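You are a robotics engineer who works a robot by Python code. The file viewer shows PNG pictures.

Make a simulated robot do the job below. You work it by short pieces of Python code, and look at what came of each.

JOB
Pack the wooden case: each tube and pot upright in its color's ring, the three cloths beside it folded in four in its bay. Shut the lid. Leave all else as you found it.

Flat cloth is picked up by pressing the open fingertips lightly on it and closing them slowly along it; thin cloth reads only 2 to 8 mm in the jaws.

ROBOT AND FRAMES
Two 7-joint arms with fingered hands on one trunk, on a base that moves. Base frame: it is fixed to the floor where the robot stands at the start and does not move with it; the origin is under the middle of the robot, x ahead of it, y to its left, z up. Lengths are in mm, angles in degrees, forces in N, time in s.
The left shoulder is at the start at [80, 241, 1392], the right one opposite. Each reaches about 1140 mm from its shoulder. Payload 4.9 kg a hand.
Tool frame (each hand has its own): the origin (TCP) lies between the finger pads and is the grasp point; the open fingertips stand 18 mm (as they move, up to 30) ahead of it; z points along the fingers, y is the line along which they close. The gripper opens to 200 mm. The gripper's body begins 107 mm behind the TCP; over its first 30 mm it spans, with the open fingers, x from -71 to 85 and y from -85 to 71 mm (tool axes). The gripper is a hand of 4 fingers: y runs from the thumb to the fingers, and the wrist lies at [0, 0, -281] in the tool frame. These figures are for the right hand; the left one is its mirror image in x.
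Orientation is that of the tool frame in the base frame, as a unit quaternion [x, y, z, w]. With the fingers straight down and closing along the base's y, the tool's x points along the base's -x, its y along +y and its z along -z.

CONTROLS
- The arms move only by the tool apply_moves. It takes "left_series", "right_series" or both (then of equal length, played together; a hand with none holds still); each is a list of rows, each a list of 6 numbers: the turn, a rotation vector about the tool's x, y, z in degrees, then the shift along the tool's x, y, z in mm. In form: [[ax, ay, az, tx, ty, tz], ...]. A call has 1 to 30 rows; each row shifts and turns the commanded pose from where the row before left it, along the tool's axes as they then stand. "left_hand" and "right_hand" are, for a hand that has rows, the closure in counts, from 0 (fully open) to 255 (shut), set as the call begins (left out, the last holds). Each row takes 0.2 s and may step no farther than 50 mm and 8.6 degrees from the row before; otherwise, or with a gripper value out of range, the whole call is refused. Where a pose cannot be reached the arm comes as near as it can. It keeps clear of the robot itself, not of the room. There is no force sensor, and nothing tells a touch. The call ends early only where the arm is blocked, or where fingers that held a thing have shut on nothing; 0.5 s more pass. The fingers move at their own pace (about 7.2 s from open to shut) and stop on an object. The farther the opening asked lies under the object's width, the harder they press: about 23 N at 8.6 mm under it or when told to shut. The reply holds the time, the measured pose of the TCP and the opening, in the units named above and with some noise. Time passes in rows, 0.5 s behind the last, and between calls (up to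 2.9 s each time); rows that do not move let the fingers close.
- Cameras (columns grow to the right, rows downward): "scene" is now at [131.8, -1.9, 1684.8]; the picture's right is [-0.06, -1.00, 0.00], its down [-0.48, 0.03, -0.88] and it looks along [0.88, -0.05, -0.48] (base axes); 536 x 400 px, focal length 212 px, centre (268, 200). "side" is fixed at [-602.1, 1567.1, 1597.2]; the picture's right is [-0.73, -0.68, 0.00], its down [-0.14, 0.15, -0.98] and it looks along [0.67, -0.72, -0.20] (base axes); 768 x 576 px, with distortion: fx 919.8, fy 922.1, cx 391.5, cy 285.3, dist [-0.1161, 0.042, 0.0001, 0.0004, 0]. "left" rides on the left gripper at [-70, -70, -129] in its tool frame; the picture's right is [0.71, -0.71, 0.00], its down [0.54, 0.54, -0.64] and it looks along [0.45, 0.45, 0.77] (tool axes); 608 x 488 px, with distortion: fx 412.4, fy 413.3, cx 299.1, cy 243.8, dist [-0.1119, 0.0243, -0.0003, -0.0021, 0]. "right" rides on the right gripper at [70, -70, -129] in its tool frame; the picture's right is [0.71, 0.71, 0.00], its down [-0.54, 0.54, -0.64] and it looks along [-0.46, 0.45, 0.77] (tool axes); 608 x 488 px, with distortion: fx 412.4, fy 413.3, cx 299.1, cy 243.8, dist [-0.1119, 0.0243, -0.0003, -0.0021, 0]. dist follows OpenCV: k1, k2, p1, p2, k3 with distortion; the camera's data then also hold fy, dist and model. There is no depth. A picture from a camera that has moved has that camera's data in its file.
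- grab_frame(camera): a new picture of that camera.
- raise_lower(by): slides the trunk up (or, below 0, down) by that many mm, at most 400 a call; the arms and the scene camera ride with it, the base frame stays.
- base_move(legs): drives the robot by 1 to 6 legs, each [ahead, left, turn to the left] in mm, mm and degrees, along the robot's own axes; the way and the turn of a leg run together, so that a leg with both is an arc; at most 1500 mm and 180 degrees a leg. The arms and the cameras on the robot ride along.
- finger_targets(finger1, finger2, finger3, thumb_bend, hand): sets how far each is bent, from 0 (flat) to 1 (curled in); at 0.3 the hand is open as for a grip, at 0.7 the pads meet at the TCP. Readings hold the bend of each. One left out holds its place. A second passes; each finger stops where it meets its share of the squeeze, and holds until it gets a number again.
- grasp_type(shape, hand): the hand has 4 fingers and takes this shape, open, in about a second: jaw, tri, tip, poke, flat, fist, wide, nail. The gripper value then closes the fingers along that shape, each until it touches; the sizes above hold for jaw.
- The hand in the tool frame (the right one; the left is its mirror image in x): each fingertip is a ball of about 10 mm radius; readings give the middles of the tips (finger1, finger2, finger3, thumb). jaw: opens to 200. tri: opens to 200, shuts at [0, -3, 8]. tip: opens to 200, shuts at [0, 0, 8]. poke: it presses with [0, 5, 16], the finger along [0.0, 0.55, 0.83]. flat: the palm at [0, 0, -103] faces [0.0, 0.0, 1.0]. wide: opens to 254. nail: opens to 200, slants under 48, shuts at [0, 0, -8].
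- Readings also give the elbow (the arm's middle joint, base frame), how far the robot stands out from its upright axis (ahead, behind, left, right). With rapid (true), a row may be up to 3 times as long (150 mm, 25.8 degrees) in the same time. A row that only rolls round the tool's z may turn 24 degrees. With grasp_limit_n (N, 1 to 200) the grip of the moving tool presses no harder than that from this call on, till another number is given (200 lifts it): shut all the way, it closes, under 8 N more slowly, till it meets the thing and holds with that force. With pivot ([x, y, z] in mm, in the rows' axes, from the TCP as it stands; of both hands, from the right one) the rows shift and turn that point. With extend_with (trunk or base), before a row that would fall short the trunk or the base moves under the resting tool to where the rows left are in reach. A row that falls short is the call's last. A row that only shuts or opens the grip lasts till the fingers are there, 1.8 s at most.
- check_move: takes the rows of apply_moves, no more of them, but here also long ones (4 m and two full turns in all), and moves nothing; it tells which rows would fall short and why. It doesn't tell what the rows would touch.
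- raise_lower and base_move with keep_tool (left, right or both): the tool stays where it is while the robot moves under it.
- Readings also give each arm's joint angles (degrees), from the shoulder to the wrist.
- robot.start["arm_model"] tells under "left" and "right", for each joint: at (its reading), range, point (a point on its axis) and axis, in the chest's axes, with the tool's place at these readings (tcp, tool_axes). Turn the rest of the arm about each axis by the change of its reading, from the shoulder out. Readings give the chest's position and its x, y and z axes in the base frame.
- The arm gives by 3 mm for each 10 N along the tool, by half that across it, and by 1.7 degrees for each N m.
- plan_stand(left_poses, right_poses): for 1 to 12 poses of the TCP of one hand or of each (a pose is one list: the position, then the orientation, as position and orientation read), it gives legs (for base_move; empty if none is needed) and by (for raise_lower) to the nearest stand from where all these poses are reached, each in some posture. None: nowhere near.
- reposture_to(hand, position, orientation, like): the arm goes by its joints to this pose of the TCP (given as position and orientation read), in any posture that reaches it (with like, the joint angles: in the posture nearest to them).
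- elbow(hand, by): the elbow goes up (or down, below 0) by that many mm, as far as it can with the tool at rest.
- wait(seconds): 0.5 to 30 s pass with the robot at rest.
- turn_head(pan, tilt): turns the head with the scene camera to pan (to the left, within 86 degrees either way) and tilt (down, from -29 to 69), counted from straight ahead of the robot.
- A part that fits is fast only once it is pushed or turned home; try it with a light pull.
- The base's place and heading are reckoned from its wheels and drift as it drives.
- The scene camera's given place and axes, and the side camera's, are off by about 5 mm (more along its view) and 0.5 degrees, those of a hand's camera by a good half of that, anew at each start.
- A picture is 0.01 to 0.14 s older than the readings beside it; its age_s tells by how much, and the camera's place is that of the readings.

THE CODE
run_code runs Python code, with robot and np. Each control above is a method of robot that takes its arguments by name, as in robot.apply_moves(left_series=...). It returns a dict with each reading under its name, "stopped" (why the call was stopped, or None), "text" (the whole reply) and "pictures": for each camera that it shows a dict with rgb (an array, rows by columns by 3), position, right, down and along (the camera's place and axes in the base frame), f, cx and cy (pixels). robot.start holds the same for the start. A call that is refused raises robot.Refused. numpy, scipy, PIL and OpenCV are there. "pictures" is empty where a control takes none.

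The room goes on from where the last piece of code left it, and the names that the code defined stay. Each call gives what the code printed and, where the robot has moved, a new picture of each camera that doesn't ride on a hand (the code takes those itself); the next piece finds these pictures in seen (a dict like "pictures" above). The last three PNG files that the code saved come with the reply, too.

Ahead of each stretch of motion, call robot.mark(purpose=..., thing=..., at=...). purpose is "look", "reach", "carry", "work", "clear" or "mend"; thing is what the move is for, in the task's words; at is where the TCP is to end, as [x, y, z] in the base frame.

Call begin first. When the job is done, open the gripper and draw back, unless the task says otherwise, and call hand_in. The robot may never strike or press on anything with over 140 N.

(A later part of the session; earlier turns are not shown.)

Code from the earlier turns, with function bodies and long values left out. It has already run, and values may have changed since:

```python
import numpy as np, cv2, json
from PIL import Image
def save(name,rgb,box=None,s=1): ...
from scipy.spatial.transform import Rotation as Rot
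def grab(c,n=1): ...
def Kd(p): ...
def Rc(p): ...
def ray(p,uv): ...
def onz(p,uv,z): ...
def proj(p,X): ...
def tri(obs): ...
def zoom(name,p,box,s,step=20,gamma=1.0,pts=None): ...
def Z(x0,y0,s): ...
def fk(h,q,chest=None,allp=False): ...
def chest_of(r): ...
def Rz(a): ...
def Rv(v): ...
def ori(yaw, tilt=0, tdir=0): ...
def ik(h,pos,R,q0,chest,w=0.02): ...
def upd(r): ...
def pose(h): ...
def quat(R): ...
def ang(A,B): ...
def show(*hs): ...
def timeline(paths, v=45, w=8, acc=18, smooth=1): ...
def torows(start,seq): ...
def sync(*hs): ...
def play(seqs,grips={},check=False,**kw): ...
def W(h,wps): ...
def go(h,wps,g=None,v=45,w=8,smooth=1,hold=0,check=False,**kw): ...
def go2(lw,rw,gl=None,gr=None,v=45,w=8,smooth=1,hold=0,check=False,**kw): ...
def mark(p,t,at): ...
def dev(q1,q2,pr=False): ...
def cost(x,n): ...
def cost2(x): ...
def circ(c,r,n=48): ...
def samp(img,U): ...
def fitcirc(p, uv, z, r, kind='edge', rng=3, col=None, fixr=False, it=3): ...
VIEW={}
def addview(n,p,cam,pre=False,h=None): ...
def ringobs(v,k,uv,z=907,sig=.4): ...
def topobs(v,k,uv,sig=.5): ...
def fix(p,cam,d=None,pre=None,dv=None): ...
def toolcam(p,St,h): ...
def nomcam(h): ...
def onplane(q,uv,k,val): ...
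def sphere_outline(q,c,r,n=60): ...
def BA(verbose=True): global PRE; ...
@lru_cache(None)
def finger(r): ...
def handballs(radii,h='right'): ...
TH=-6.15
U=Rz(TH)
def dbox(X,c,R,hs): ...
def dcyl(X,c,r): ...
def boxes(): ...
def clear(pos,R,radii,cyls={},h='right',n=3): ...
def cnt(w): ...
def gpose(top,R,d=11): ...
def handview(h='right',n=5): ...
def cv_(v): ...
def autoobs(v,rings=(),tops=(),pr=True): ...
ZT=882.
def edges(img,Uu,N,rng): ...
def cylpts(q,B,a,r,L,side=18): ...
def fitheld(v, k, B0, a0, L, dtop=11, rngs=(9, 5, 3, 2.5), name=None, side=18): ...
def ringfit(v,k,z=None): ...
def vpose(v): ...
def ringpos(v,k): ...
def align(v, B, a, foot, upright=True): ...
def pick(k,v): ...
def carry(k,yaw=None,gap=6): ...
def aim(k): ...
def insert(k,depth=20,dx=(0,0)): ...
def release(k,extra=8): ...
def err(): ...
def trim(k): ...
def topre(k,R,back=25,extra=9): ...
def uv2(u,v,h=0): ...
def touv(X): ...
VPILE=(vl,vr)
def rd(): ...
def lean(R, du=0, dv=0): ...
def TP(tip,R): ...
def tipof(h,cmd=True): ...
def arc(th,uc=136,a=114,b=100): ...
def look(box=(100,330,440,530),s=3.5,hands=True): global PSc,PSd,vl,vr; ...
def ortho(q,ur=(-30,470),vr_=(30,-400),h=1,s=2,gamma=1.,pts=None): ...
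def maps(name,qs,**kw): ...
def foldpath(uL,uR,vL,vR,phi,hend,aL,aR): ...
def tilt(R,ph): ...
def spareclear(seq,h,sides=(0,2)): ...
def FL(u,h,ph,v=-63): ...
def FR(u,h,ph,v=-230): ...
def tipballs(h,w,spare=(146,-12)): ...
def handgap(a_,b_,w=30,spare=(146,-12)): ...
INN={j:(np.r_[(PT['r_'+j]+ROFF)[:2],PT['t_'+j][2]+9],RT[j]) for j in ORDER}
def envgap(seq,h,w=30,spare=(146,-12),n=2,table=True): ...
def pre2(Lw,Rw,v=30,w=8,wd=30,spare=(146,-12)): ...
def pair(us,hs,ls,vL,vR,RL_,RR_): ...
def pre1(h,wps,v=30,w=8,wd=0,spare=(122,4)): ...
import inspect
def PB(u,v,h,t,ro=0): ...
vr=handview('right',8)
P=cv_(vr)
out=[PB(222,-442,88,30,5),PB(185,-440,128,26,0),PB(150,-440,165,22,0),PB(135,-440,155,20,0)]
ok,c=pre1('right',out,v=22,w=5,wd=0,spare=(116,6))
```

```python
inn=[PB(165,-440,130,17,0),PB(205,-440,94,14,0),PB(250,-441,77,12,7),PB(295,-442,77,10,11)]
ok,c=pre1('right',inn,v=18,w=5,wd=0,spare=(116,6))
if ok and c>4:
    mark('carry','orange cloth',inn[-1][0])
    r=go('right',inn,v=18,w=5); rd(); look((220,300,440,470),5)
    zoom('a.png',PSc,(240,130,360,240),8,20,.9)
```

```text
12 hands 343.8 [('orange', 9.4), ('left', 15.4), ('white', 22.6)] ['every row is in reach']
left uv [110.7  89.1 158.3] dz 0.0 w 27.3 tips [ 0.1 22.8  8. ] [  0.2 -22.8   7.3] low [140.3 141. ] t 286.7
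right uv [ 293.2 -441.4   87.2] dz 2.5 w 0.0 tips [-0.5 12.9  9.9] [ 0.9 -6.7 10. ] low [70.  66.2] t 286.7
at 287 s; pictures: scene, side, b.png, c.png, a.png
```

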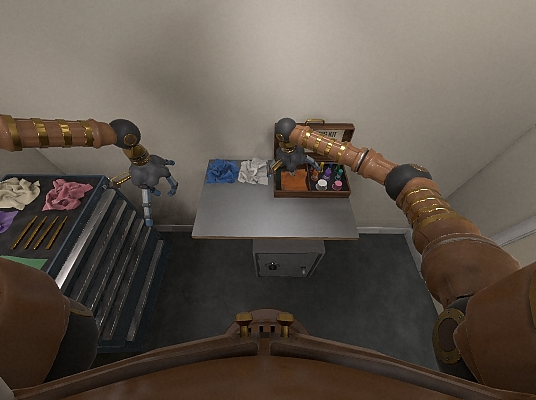

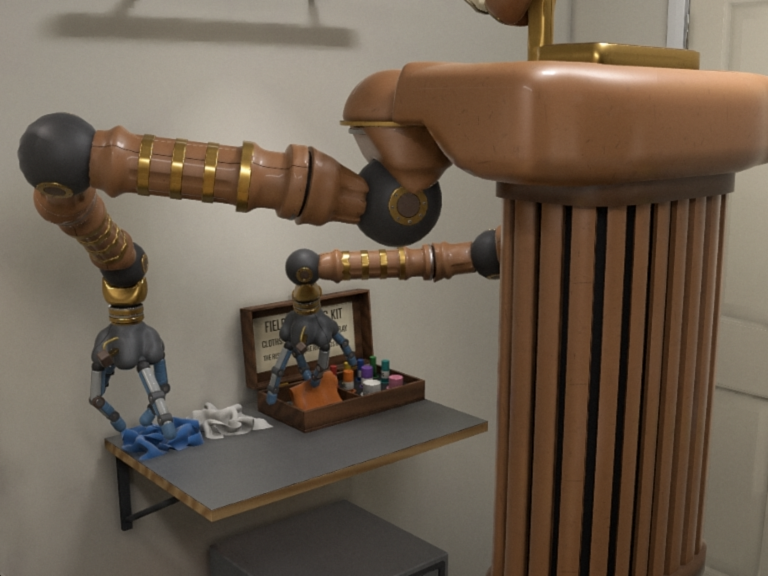

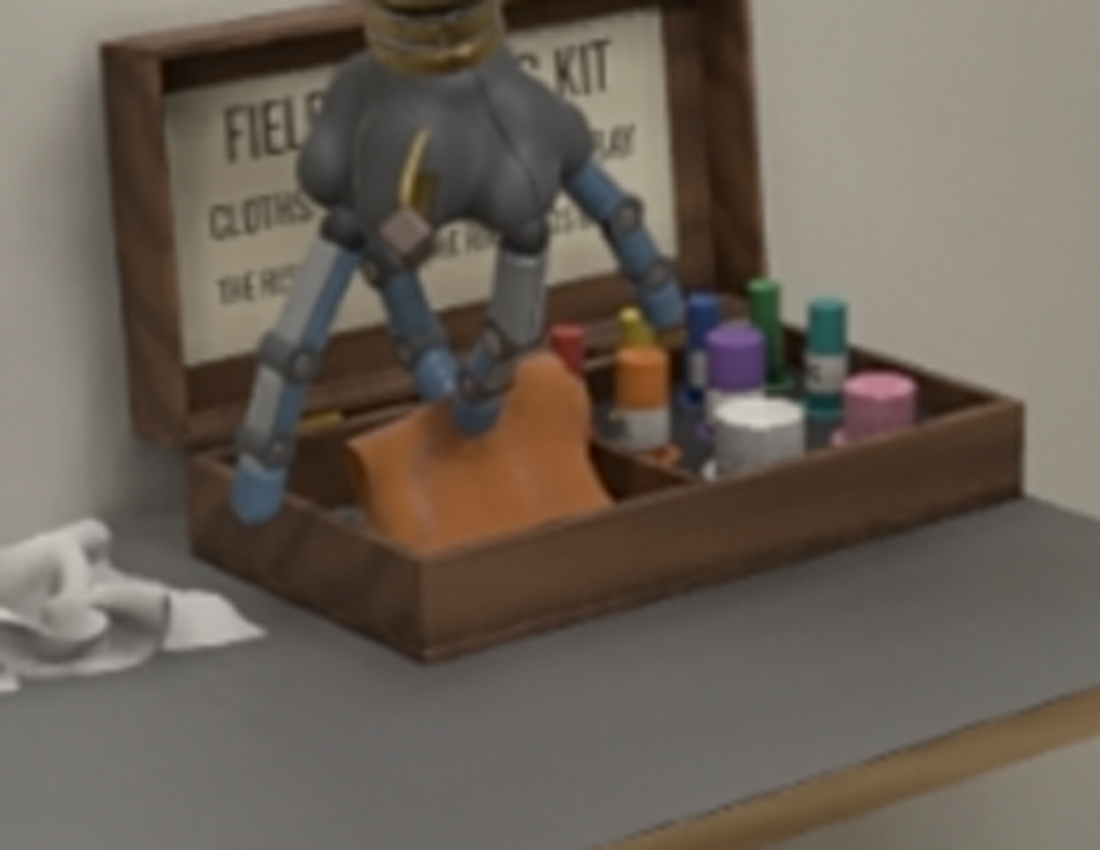

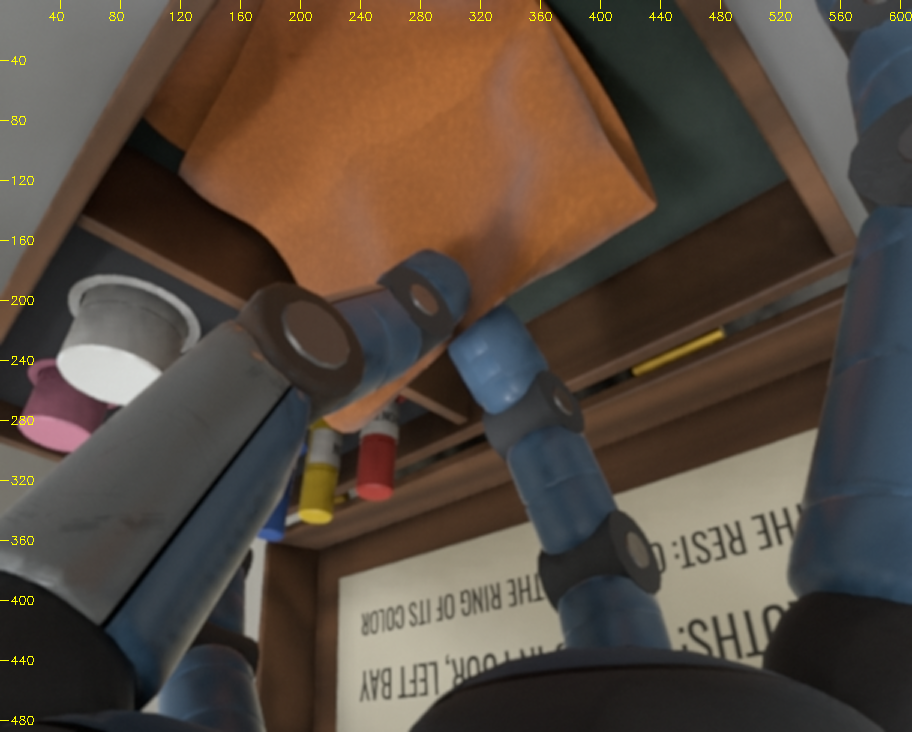

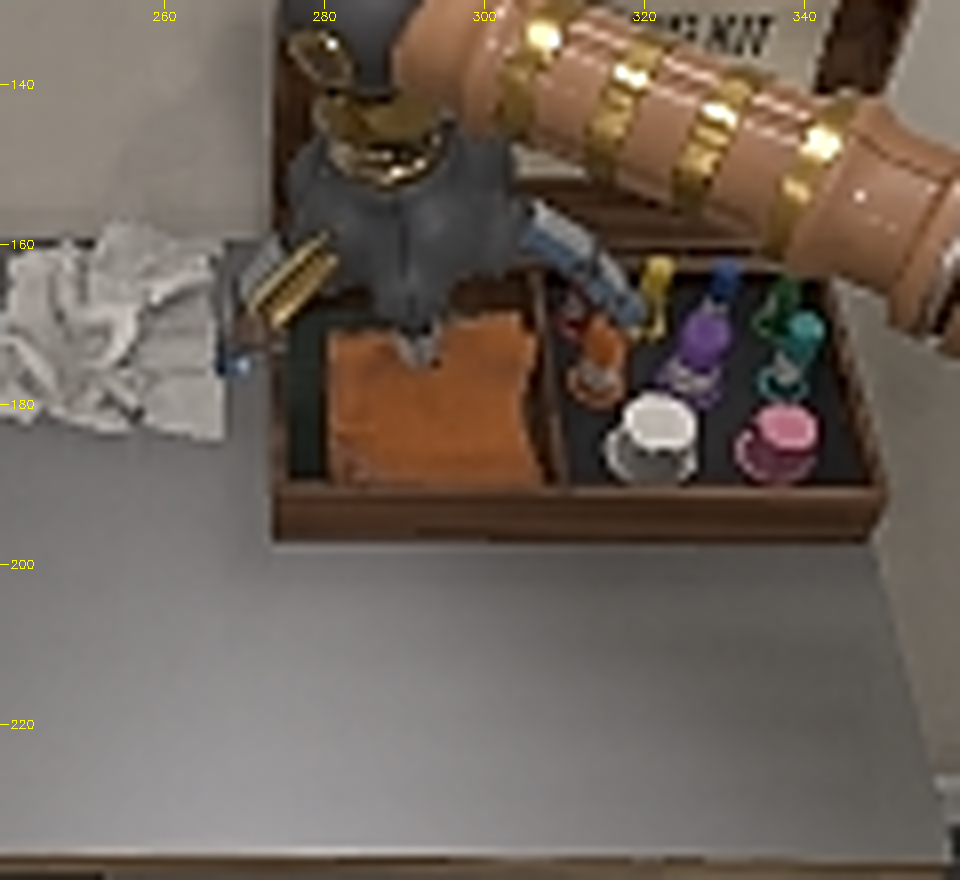

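```python
P=cv_(vr)
for nm,uv,hs in [('botR',(97,78),(10,20)),('topR',(120,116),(15,22,30)),('spL',(436,137),(55,65,75)),('spR',(225,286),(75,85,95))]:
    print(nm,[touv(onz(P,uv,ZT+h)).round(0) for h in hs])
X,e=tri([(P,(436,137)),(PSd,(220+350/5,300+441/5))]); print(touv(X),e)
for wp in [(310,-439,73,8,13),(322,-437,70,6,14),(322,-437,64,4,17),(330,-437,64,4,17),(340,-437,90,6,12)]:
    print(wp,envgap([PB(*wp)],'right',0,(116,6),3),envgap([PB(*wp)],'right',28,(120,5),3))
```

```text
botR [array([ 215., -504.,   10.]), array([ 215., -495.,   20.])]
topR [array([ 234., -512.,   15.]), array([ 232., -506.,   22.]), array([ 231., -498.,   30.])]
spL [array([ 322., -391.,   55.]), array([ 313., -388.,   65.]), array([ 304., -385.,   75.])]
spR [array([ 319., -524.,   75.]), array([ 309., -508.,   85.]), array([ 298., -493.,   95.])]
[ 309.7 -387.4   68.6] [0.4, 0.4]
(310, -439, 73, 8, 13) [('orange', 9.3), ('left', 15.9), ('red', 32.5)] [('orange', 11.2), ('left', 19.5), ('red', 33.7)]
(322, -437, 70, 6, 14) [('orange', 8.7), ('left', 16.2), ('red', 21.4)] [('orange', 10.4), ('left', 20.0), ('red', 22.7)]
(322, -437, 64, 4, 17) [('orange', 8.8), ('left', 13.3), ('red', 21.3)] [('orange', 10.5), ('left', 16.7), ('shelf', 21.3)]
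(330, -437, 64, 4, 17) [('orange', 11.7), ('left', 13.3), ('red', 15.0)] [('orange', 13.0), ('red', 16.4), ('left', 16.7)]
(340, -437, 90, 6, 12) [('lidtop', 20.3), ('red', 23.9), ('left', 24.3)] [('lidtop', 20.3), ('red', 25.8), ('left', 28.0)]
at 287 s; pictures: none, as the robot has not moved
```

```python
a=[PB(312,-439,72,8,14),PB(326,-437,66,5,16)]
ok,c=pre1('right',a,v=14,w=5,wd=0,spare=(116,6))
if ok and c>4:
    mark('carry','orange cloth',a[-1][0]); r=go('right',a,v=14,w=5)
    b=[PB(338,-437,66,5,16)]
    ok,c=pre1('right',b,v=2.5,w=5,wd=28,spare=(120,5))
    if ok and c>4:
        mark('clear','orange cloth',b[-1][0]); r=go('right',b,g=cnt(26),v=2.5,w=5)
    rd(); look((220,300,440,470),5); zoom('a.png',PSc,(240,130,360,240),8,20,.9)
```

```text
4 hands 353.5 [('orange', 9.2), ('left', 14.2), ('red', 18.1)] ['every row is in reach']
6 hands 341.8 [('red', 11.6), ('orange', 11.8), ('left', 17.6)] ['every row is in reach']
left uv [110.8  89.2 158.2] dz -0.1 w 27.3 tips [ 0.1 22.8  8. ] [  0.2 -22.8   7.3] low [140.2 140.9] t 289.9
right uv [ 337.4 -435.5   75.2] dz 1.5 w 27.3 tips [ 0.3 23.1  7.1] [  0.9 -22.6   7.4] low [60.3 55.9] t 289.9
at 290 s; pictures: scene, side, b.png, c.png, a.png
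```

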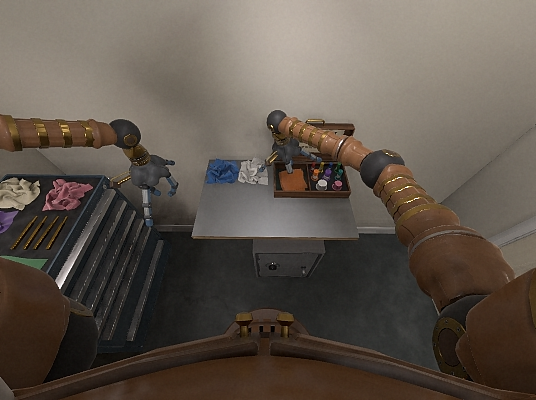

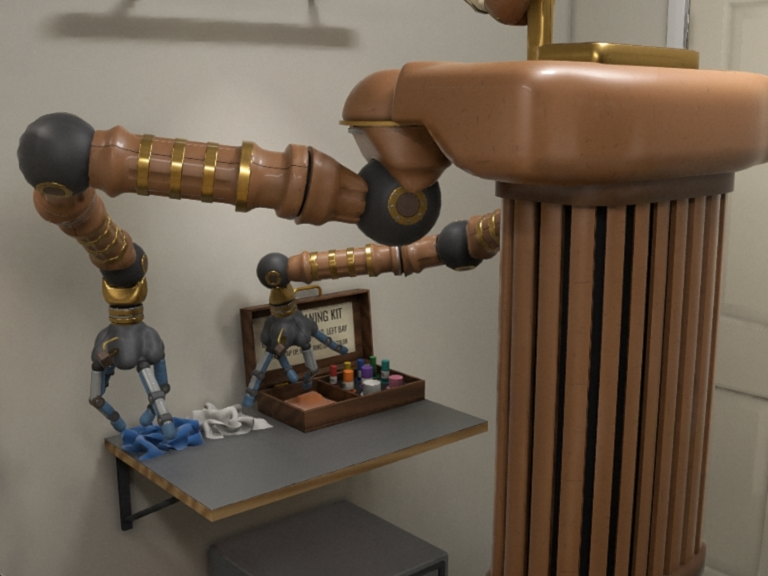

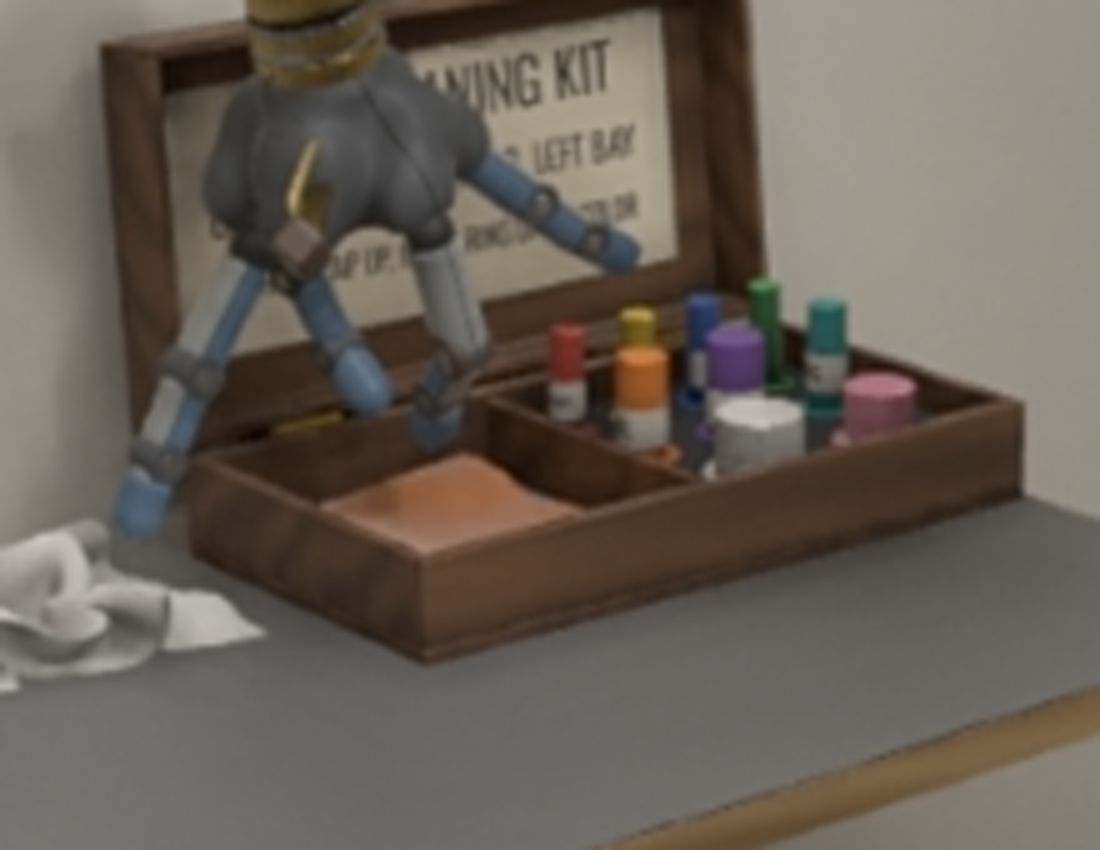

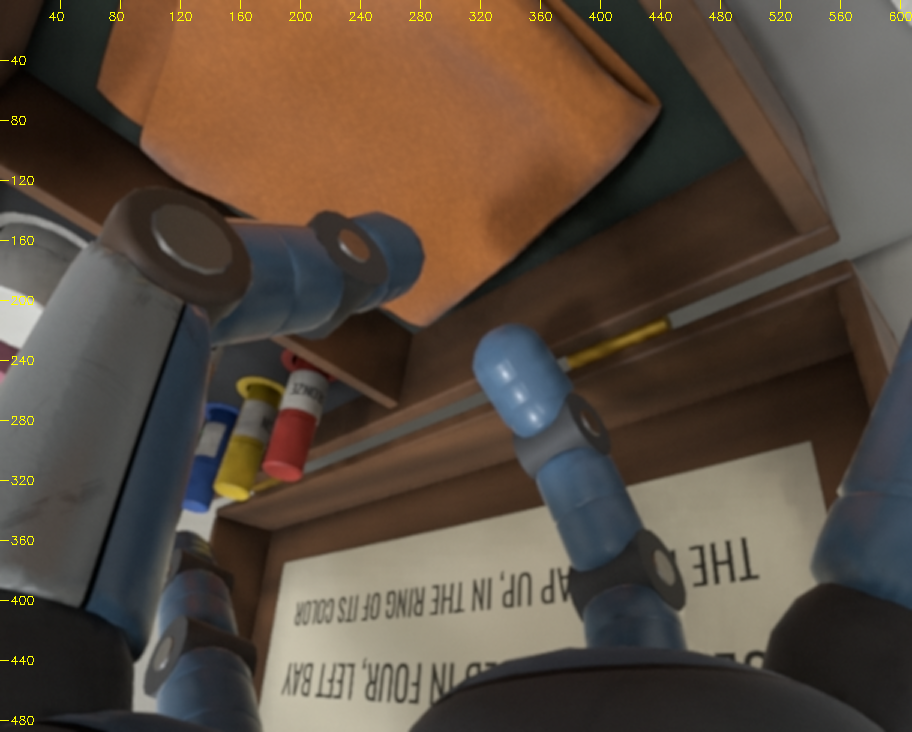

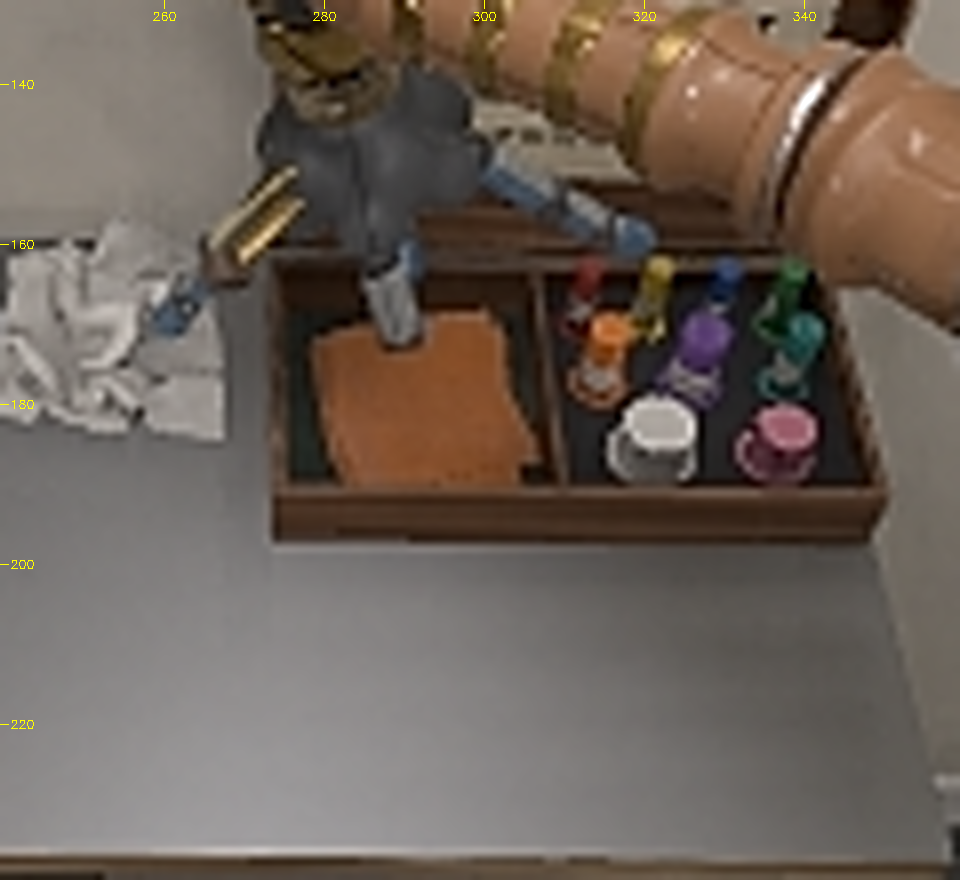

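```python
P=cv_(vr)
for nm,uv,hs in [('botR',(65,58),(10,)),('topR',(94,97),(15,20)),('spL',(440,70),(15,25,35)),('spR',(283,216),(15,25,35))]:
    print(nm,[touv(onz(P,uv,ZT+h)).round(0) for h in hs])
X,e=tri([(P,(283,216)),(PSd,(220+462/5,300+455/5))]); print(touv(X),e)
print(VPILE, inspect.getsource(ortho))
print([ (k,touv(np.array(VIEW[k]['p']['position'])).round(0)) for k in VIEW][-40:])
```

```text
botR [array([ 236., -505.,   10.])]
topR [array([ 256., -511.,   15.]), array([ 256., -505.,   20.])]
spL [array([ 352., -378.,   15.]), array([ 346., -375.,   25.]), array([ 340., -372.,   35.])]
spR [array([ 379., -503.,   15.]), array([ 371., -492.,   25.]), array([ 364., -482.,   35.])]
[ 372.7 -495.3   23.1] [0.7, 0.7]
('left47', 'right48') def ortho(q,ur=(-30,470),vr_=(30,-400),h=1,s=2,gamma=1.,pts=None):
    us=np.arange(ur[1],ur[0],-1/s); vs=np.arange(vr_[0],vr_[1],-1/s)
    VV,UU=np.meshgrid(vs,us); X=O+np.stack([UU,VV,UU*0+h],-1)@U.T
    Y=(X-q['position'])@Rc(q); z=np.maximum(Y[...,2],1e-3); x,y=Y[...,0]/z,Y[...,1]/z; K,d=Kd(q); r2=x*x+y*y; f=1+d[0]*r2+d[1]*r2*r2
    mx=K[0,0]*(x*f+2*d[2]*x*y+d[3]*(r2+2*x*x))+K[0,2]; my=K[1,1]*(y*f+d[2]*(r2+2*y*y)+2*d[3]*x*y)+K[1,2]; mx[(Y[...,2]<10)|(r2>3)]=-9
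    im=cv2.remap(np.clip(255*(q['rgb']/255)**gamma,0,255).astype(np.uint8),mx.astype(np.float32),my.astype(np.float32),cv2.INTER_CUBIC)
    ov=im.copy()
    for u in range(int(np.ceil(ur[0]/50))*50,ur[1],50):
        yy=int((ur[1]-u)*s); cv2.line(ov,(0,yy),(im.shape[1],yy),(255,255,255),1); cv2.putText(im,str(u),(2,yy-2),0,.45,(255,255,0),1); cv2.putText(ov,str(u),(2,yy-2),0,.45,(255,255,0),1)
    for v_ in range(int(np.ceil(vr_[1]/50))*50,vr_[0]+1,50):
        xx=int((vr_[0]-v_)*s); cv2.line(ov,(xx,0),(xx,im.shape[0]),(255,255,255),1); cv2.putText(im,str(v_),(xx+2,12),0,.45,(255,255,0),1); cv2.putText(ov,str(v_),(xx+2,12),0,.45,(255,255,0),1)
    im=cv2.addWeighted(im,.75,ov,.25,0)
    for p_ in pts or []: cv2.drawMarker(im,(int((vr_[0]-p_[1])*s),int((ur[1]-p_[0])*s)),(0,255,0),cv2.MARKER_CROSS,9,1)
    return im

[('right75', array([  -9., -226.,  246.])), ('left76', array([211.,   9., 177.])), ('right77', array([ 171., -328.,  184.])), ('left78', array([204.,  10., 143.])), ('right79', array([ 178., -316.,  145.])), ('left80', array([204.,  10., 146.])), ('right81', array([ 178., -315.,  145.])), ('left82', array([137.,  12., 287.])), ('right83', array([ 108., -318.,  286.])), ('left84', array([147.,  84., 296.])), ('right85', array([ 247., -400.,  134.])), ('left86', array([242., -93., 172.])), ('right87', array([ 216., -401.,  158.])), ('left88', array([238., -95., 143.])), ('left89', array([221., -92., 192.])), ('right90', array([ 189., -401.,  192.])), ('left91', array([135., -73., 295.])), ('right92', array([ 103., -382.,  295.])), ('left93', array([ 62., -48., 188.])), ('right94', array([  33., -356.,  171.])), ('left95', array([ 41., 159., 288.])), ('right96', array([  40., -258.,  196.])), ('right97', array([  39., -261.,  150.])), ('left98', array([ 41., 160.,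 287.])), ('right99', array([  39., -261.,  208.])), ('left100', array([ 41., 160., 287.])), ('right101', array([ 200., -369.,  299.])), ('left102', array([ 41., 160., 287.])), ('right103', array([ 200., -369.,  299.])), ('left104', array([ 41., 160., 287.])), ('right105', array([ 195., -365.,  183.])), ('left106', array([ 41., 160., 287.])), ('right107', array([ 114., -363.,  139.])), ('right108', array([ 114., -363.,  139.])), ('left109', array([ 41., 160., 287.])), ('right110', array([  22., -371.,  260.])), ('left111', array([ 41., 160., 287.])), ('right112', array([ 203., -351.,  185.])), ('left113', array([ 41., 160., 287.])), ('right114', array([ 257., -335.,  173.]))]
at 290 s; pictures: none, as the robot has not moved
```

```python
for k in ['left47','right48','left76','left84','left86','left89','left91','right77','right83']:
    p=cv_(k); print(k,touv(np.array(p['position'])).round(0),proj(p,np.array([uv2(360,-85,10),uv2(360,-250,10)])).round(0).tolist())
zoom('a.png',cv_('left47'),(0,0,608,488),2,40,1.2)
zoom('b.png',cv_('right48'),(0,0,608,488),2,40,1.2)
zoom('c.png',fix(grab('side',12),'side'),(110,385,290,475),7,10,1.0)
```

```text
left47 [153.  61. 252.] [[351.0, 287.0], [229.0, 366.0]]
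right48 [ 146. -322.  252.] [[318.0, 334.0], [170.0, 240.0]]
left76 [207.   6. 175.] [[3971.0, -3504.0], [1657.0, -197.0]]
left84 [142.  81. 294.] [[992.0, -449.0], [996.0, -86.0]]
left86 [238. -96. 170.] [[11516.0, -38643.0], [1588.0, -598.0]]
left89 [216. -95. 189.] [[3128.0, -9978.0], [1228.0, -466.0]]
left91 [130. -76. 293.] [[2877.0, -6954.0], [1385.0, -877.0]]
right77 [ 169. -327.  183.] [[-244.0, 181.0], [-578.0, -360.0]]
right83 [ 107. -316.  285.] [[-198.0, 43.0], [-392.0, -427.0]]
at 290 s; pictures: a.png, b.png, c.png
```

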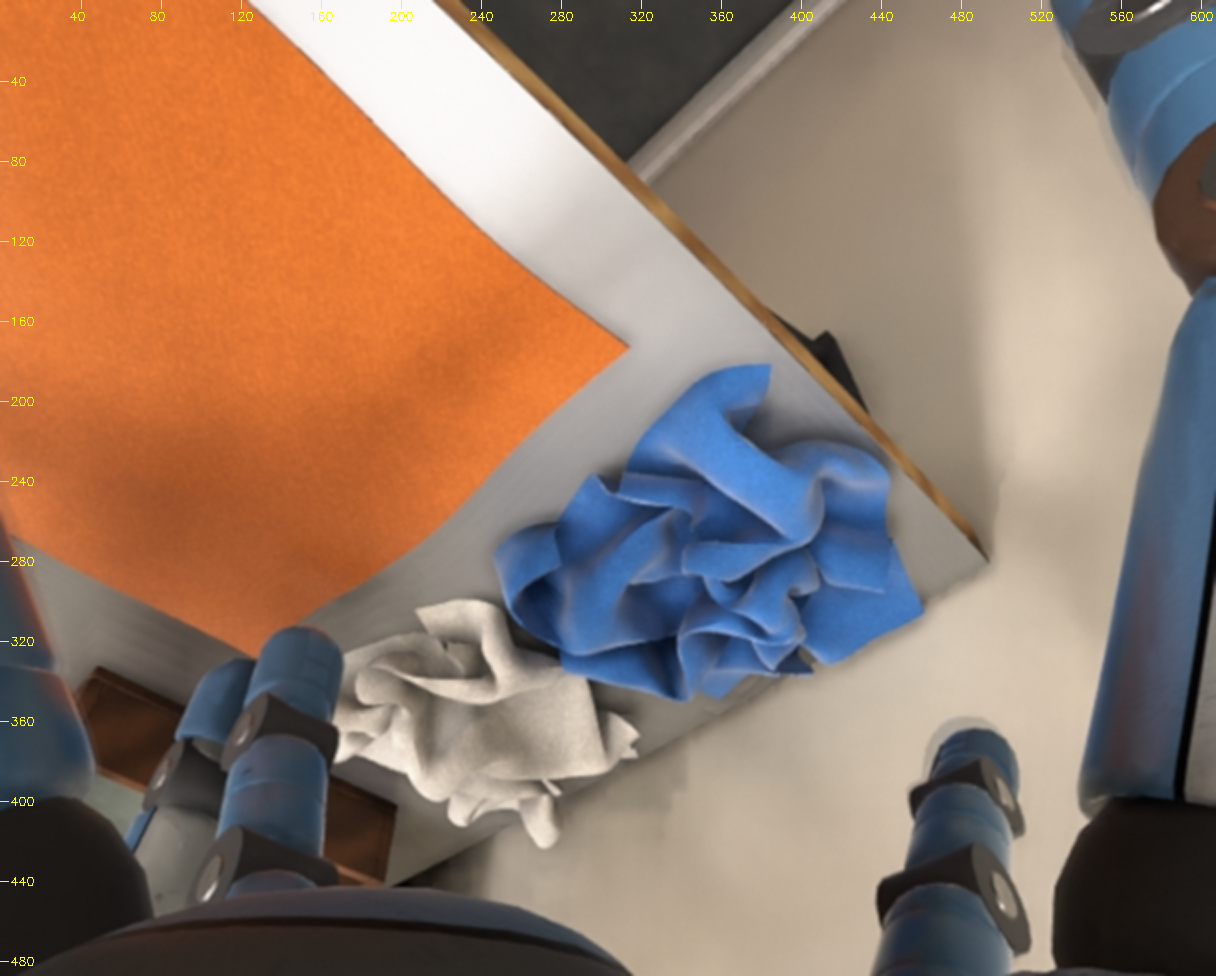

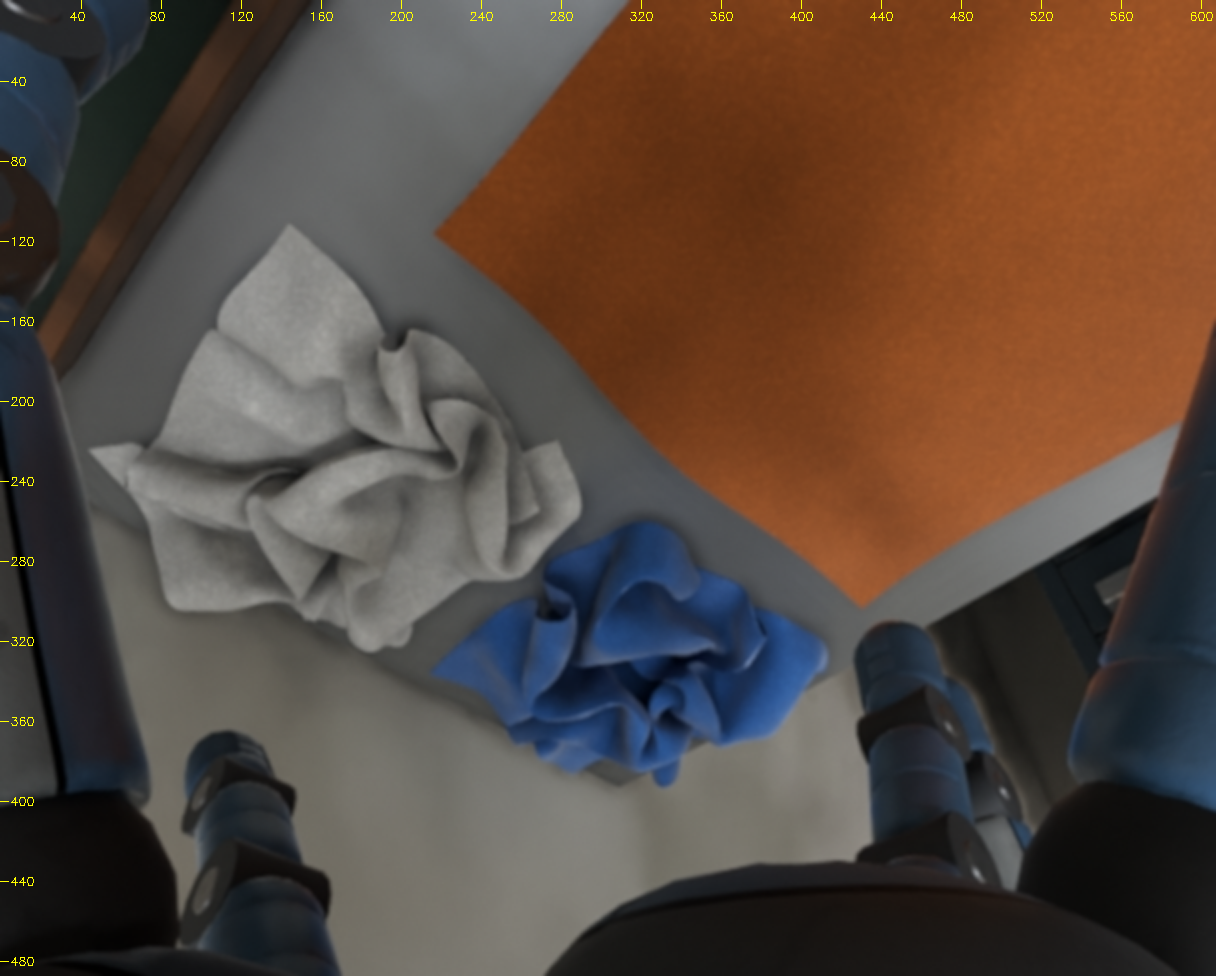

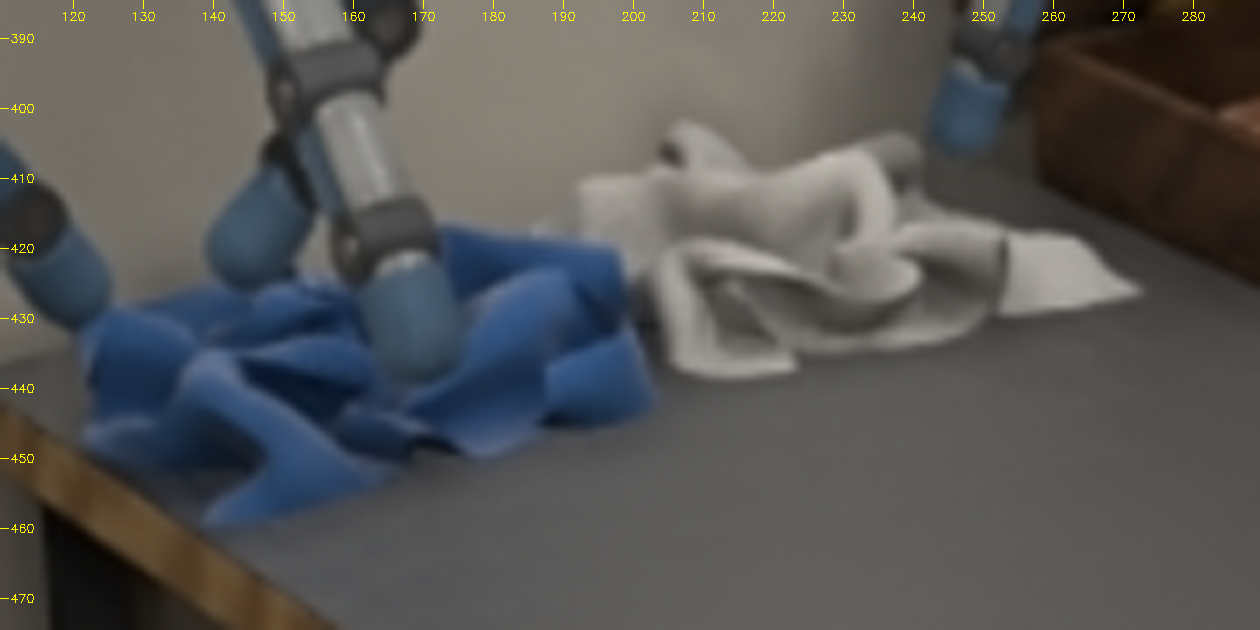

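```python
for k,V in VIEW.items():
    if 'S' not in V: continue
    h='left' if k.startswith('left') else 'right'
    s=V['S']
    try:
        p=np.array(s[h+'_position']); R=Rot.from_quat(s[h+'_orientation']).as_matrix()
    except KeyError:
        print(list(s.keys())); break
    if s['clock']>120:
        z=U.T@R[:,2]; print(k,s['clock'],touv(p).round(0).tolist(),'yaw',round(np.degrees(np.arctan2(-R[0,1],R[1,1]))-TH),'z',z[:2].round(2).tolist(),'w',s[h+'_grip_width'])
```

```text
right41 124.3 [46.0, -411.0, 111.0] yaw -44 z [0.12, -0.0] w 37.0
right42 126.9 [45.0, -410.0, 67.0] yaw -44 z [0.12, 0.0] w 23.0
right43 130.5 [306.0, -615.0, 102.0] yaw -44 z [0.1, 0.01] w 23.2
right44 132.2 [306.0, -614.0, 76.0] yaw -44 z [0.1, 0.01] w 23.2
left45 141.0 [219.0, -63.0, 126.0] yaw 180 z [0.0, -0.0] w 33.8
right46 141.0 [215.0, -254.0, 125.0] yaw 0 z [0.0, 0.0] w 32.4
left47 145.6 [219.0, -6.0, 125.0] yaw 180 z [-0.0, -0.0] w 190.9
right48 145.6 [215.0, -254.0, 125.0] yaw 0 z [0.0, 0.0] w 199.3
left49 149.1 [249.0, -66.0, 31.0] yaw 180 z [0.0, -0.0] w 32.7
right50 149.1 [249.0, -254.0, 30.0] yaw 0 z [0.0, 0.0] w 30.8
left51 151.8 [250.0, -66.0, 18.0] yaw 180 z [0.0, -0.0] w 30.2
right52 151.8 [249.0, -253.0, 18.0] yaw 0 z [-0.0, 0.0] w 29.7
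left53 153.7 [250.0, -78.0, 20.0] yaw 180 z [0.0, -0.05] w 0.0
right54 153.7 [250.0, -242.0, 20.0] yaw 0 z [0.01, 0.05] w 0.0
left55 156.5 [200.0, -78.0, 101.0] yaw 180 z [0.0, -0.05] w 0.0
right56 156.5 [202.0, -241.0, 99.0] yaw 0 z [0.01, 0.05] w 0.0
left57 160.8 [226.0, -45.0, 70.0] yaw 180 z [0.0, -0.12] w 0.0
right58 160.8 [245.0, -214.0, 48.0] yaw 0 z [0.0, -0.0] w 42.9
right59 166.9 [254.0, -178.0, 20.0] yaw 0 z [0.0, 0.06] w 0.0
left60 172.1 [224.0, -62.0, 74.0] yaw 180 z [-0.0, -0.07] w 0.0
right61 172.1 [226.0, -226.0, 74.0] yaw 0 z [0.0, 0.07] w 0.0
left62 185.4 [222.0, -62.0, 75.0] yaw 180 z [0.0, -0.07] w 0.0
right63 185.4 [224.0, -226.0, 74.0] yaw 0 z [0.0, 0.07] w 0.0
left64 188.7 [50.0, -63.0, 58.0] yaw 177 z [0.78, -0.07] w 0.0
right65 188.7 [56.0, -228.0, 76.0] yaw 4 z [0.69, 0.09] w 0.0
left66 192.9 [120.0, -63.0, 110.0] yaw 179 z [0.44, -0.07] w 0.0
right67 192.9 [137.0, -231.0, 105.0] yaw 2 z [0.43, 0.07] w 0.0
left68 200.7 [39.0, -62.0, 32.0] yaw 177 z [0.74, -0.08] w 0.0
right69 200.7 [59.0, -231.0, 33.0] yaw 3 z [0.68, 0.07] w 0.0
left70 207.4 [28.0, -61.0, 28.0] yaw 176 z [0.81, -0.08] w 0.0
right71 207.4 [40.0, -234.0, 27.0] yaw 3 z [0.85, 0.07] w 0.0
left72 209.2 [27.0, -60.0, 29.0] yaw 176 z [0.82, -0.07] w 34.6
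right73 209.2 [41.0, -234.0, 26.0] yaw 3 z [0.85, 0.06] w 34.3
left74 211.7 [52.0, 70.0, 159.0] yaw 180 z [-0.05, 0.0] w 34.6
right75 211.7 [61.0, -156.0, 118.0] yaw 0 z [0.0, -0.0] w 34.3
left76 215.9 [122.0, -45.0, 52.0] yaw 78 z [-0.05, 0.0] w 34.6
right77 215.9 [117.0, -246.0, 55.0] yaw 78 z [-0.0, -0.01] w 34.3
left78 217.5 [115.0, -44.0, 18.0] yaw 78 z [-0.05, 0.0] w 34.6
right79 217.5 [119.0, -233.0, 19.0] yaw 78 z [-0.04, 0.01] w 34.3
left80 220.8 [115.0, -43.0, 21.0] yaw 78 z [-0.05, 0.0] w 0.0
right81 220.8 [119.0, -232.0, 20.0] yaw 78 z [-0.05, 0.01] w 0.0
left82 223.3 [55.0, -42.0, 158.0] yaw 78 z [0.0, -0.0] w 0.0
right83 223.3 [55.0, -234.0, 158.0] yaw 78 z [0.0, 0.01] w 0.0
left84 227.7 [65.0, 30.0, 167.0] yaw 78 z [0.0, -0.0] w 41.9
right85 227.7 [145.0, -318.0, 37.0] yaw 77 z [-0.41, -0.01] w 0.0
left86 230.0 [147.0, -143.0, 50.0] yaw 74 z [-0.08, -0.0] w 41.9
right87 230.0 [145.0, -318.0, 39.0] yaw 78 z [-0.14, 0.0] w 0.0
left88 235.8 [143.0, -144.0, 20.0] yaw 74 z [-0.07, -0.0] w 0.0
left89 238.1 [135.0, -140.0, 63.0] yaw 74 z [0.0, -0.0] w 0.0
right90 238.1 [135.0, -318.0, 63.0] yaw 78 z [-0.0, 0.0] w 0.0
left91 242.8 [49.0, -120.0, 166.0] yaw 74 z [-0.0, 0.0] w 0.0
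right92 242.8 [49.0, -299.0, 166.0] yaw 78 z [0.0, 0.0] w 0.0
left93 251.7 [52.0, -96.0, 33.0] yaw 72 z [0.5, -0.0] w 0.0
right94 251.7 [51.0, -274.0, 33.0] yaw 76 z [0.5, -0.0] w 0.0
left95 260.4 [110.0, 89.0, 158.0] yaw 180 z [0.0, 0.0] w 27.3
right96 260.4 [110.0, -188.0, 68.0] yaw 0 z [0.0, 0.0] w 48.6
right97 266.1 [103.0, -186.0, 21.0] yaw 4 z [-0.01, -0.0] w 0.0
left98 267.7 [111.0, 89.0, 158.0] yaw 179 z [0.0, 0.0] w 27.3
right99 267.7 [103.0, -187.0, 78.0] yaw 4 z [-0.01, -0.0] w 0.0
left100 272.4 [111.0, 89.0, 158.0] yaw 179 z [0.0, 0.0] w 27.3
right101 272.4 [307.0, -439.0, 199.0] yaw -90 z [0.32, -0.0] w 0.0
left102 272.4 [111.0, 89.0, 158.0] yaw 179 z [0.0, 0.0] w 27.3
right103 272.4 [307.0, -439.0, 199.0] yaw -90 z [0.32, -0.0] w 0.0
left104 277.0 [111.0, 89.0, 158.0] yaw 179 z [0.0, 0.0] w 27.3
right105 277.0 [327.0, -435.0, 120.0] yaw -90 z [0.59, -0.01] w 0.0
left106 279.2 [111.0, 89.0, 158.0] yaw 180 z [0.0, 0.0] w 27.3
right107 279.2 [240.0, -443.0, 76.0] yaw -85 z [0.52, -0.12] w 0.0
right108 279.2 [240.0, -443.0, 76.0] yaw -85 z [0.52, -0.12] w 0.0
left109 281.4 [111.0, 89.0, 158.0] yaw 179 z [0.0, 0.0] w 27.3
right110 281.4 [132.0, -440.0, 163.0] yaw -90 z [0.35, 0.0] w 0.0
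left111 286.7 [111.0, 89.0, 158.0] yaw 179 z [0.0, 0.0] w 27.3
right112 286.7 [293.0, -441.0, 87.0] yaw -88 z [0.17, -0.19] w 0.0
left113 289.9 [111.0, 89.0, 158.0] yaw 179 z [0.0, 0.0] w 27.3
right114 289.9 [337.0, -435.0, 75.0] yaw -89 z [0.09, -0.28] w 27.3
at 290 s; pictures: none, as the robot has not moved
```

```python
def mosaic(name,ks,s=1,g=1.):
    ims=[cv2.resize(np.clip(255*(np.asarray(VIEW[k]['p']['rgb'],float)/255)**g,0,255).astype(np.uint8),None,fx=s,fy=s) for k in ks]
    for im,k in zip(ims,ks): cv2.putText(im,k,(5,20),0,.6,(255,255,0),2)
    Image.fromarray(np.vstack([np.hstack(ims[i:i+2]) for i in range(0,len(ims),2)])).save(name)
mosaic('a.png',['left51','right52','left55','right56'])
mosaic('b.png',['right58','right59','left60','right61'])
mosaic('c.png',['left66','right67','left82','right83'])
```

```text
at 290 s; pictures: a.png, b.png, c.png
```

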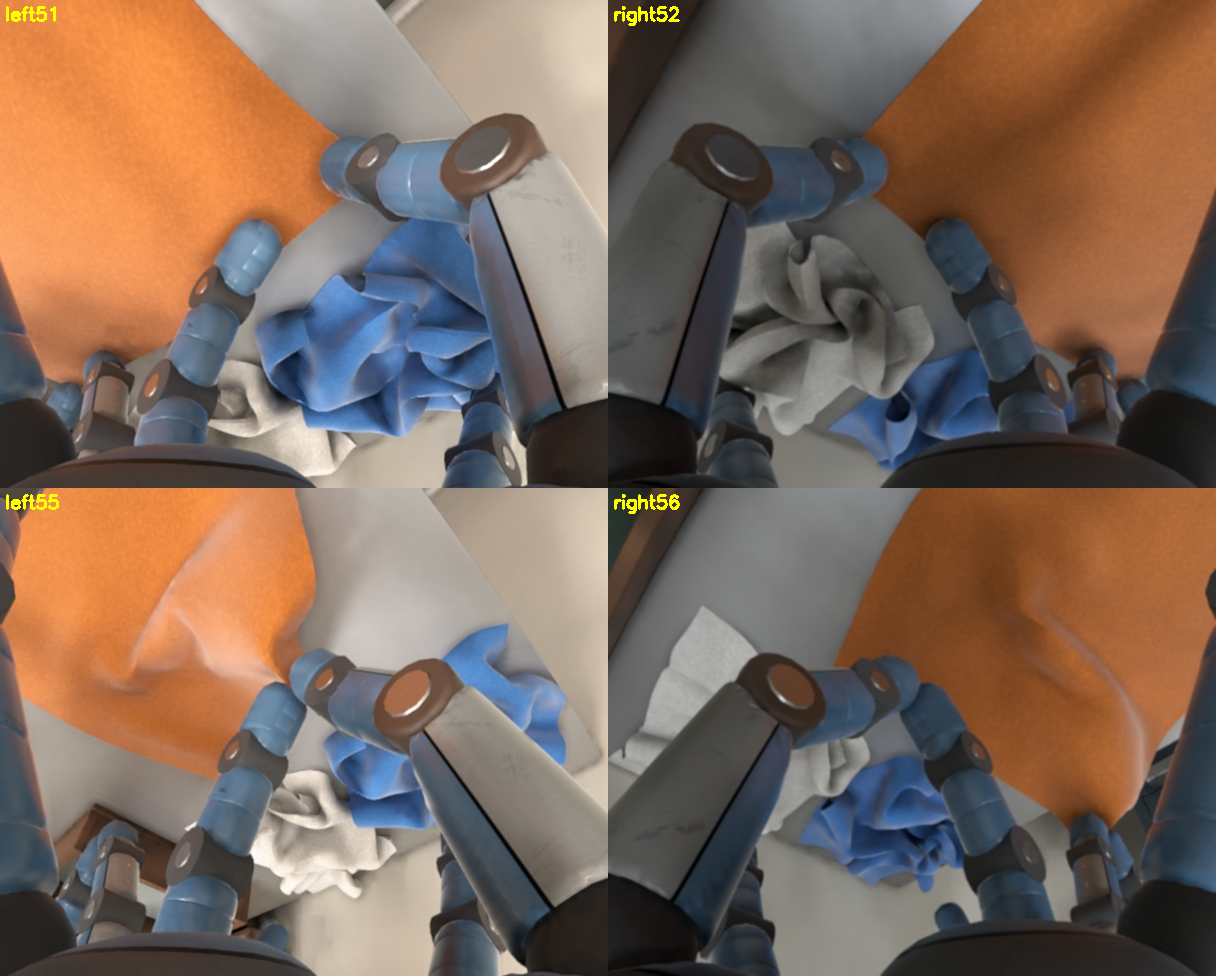

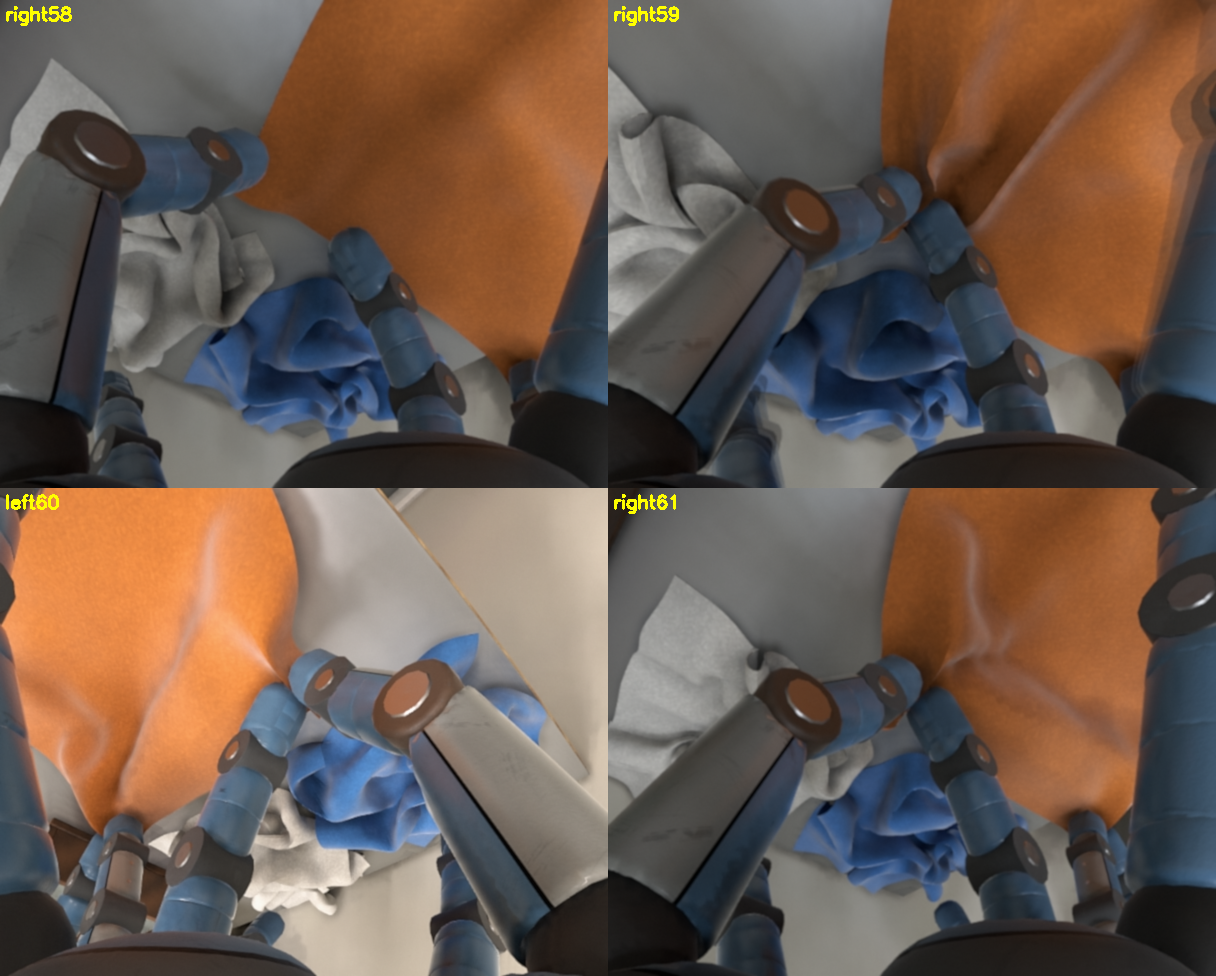

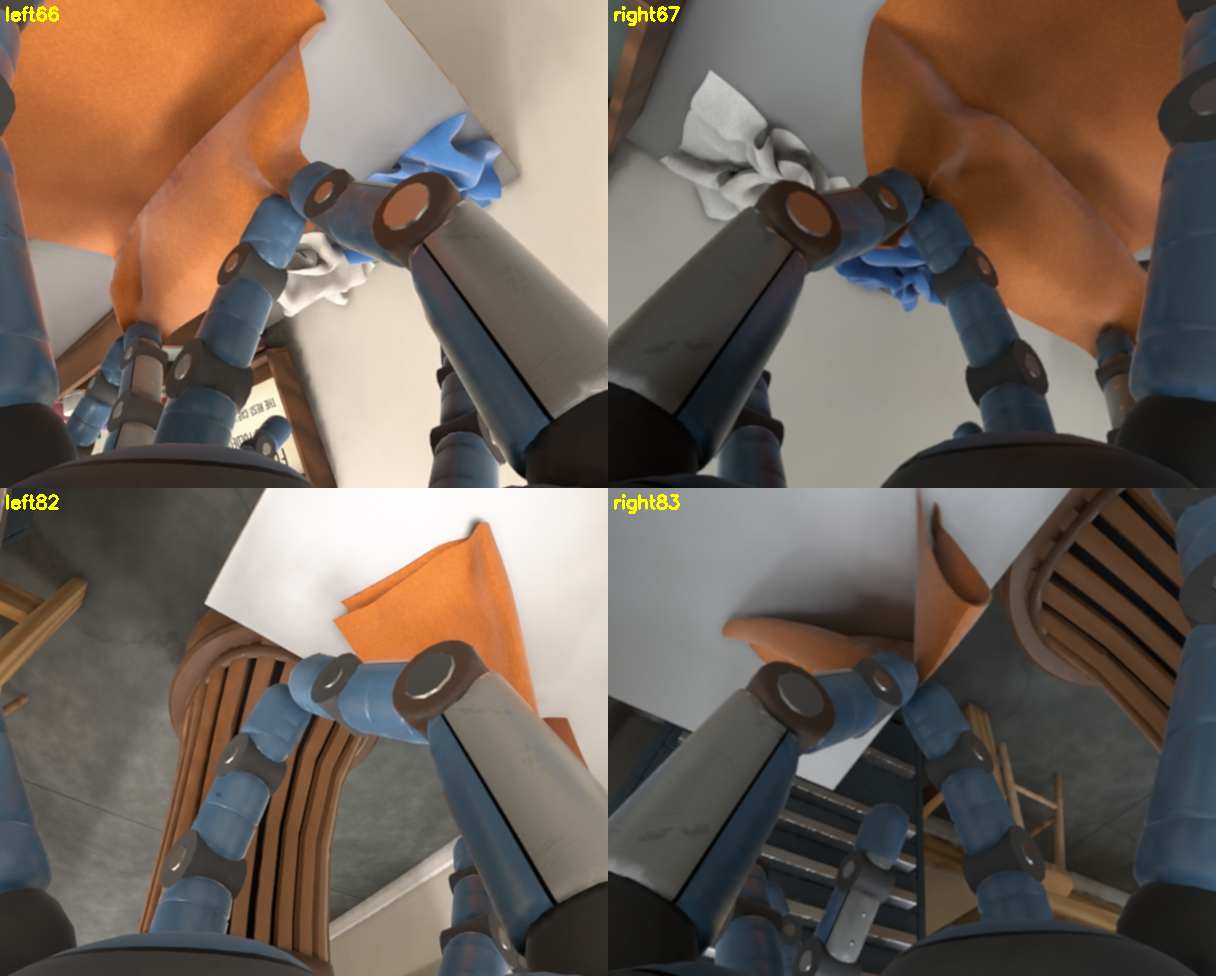

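```python
PSd=fix(grab('side',12),'side'); vl=handview('left',8)
maps('a.png',[cv_('right48'),cv_('right67')],ur=(250,470),vr_=(-140,-370),h=3,s=3)
maps('b.png',[cv_('left47'),cv_('right58')],ur=(250,470),vr_=(-140,-370),h=3,s=3)
zoom('c.png',cv_(vl),(180,330,350,460),7,20,1.5)
P=cv_('right48')
for nm,a,b in [('FR',(145,112),(272.3,426.3)),('FL',(278,220),(223,437))]:
    X,e=tri([(P,a),(PSd,b)]); print(nm,touv(X),e, touv(onz(PSd,b,ZT+2)))
```

```text
FR [ 288.4 -320.9   -1. ] [2.0, 2.0] [ 278.6 -316.7    2. ]
FL [ 293.1 -199.     0.7] [0.4, 0.4] [ 290.9 -197.4    2. ]
at 290 s; pictures: a.png, b.png, c.png
```

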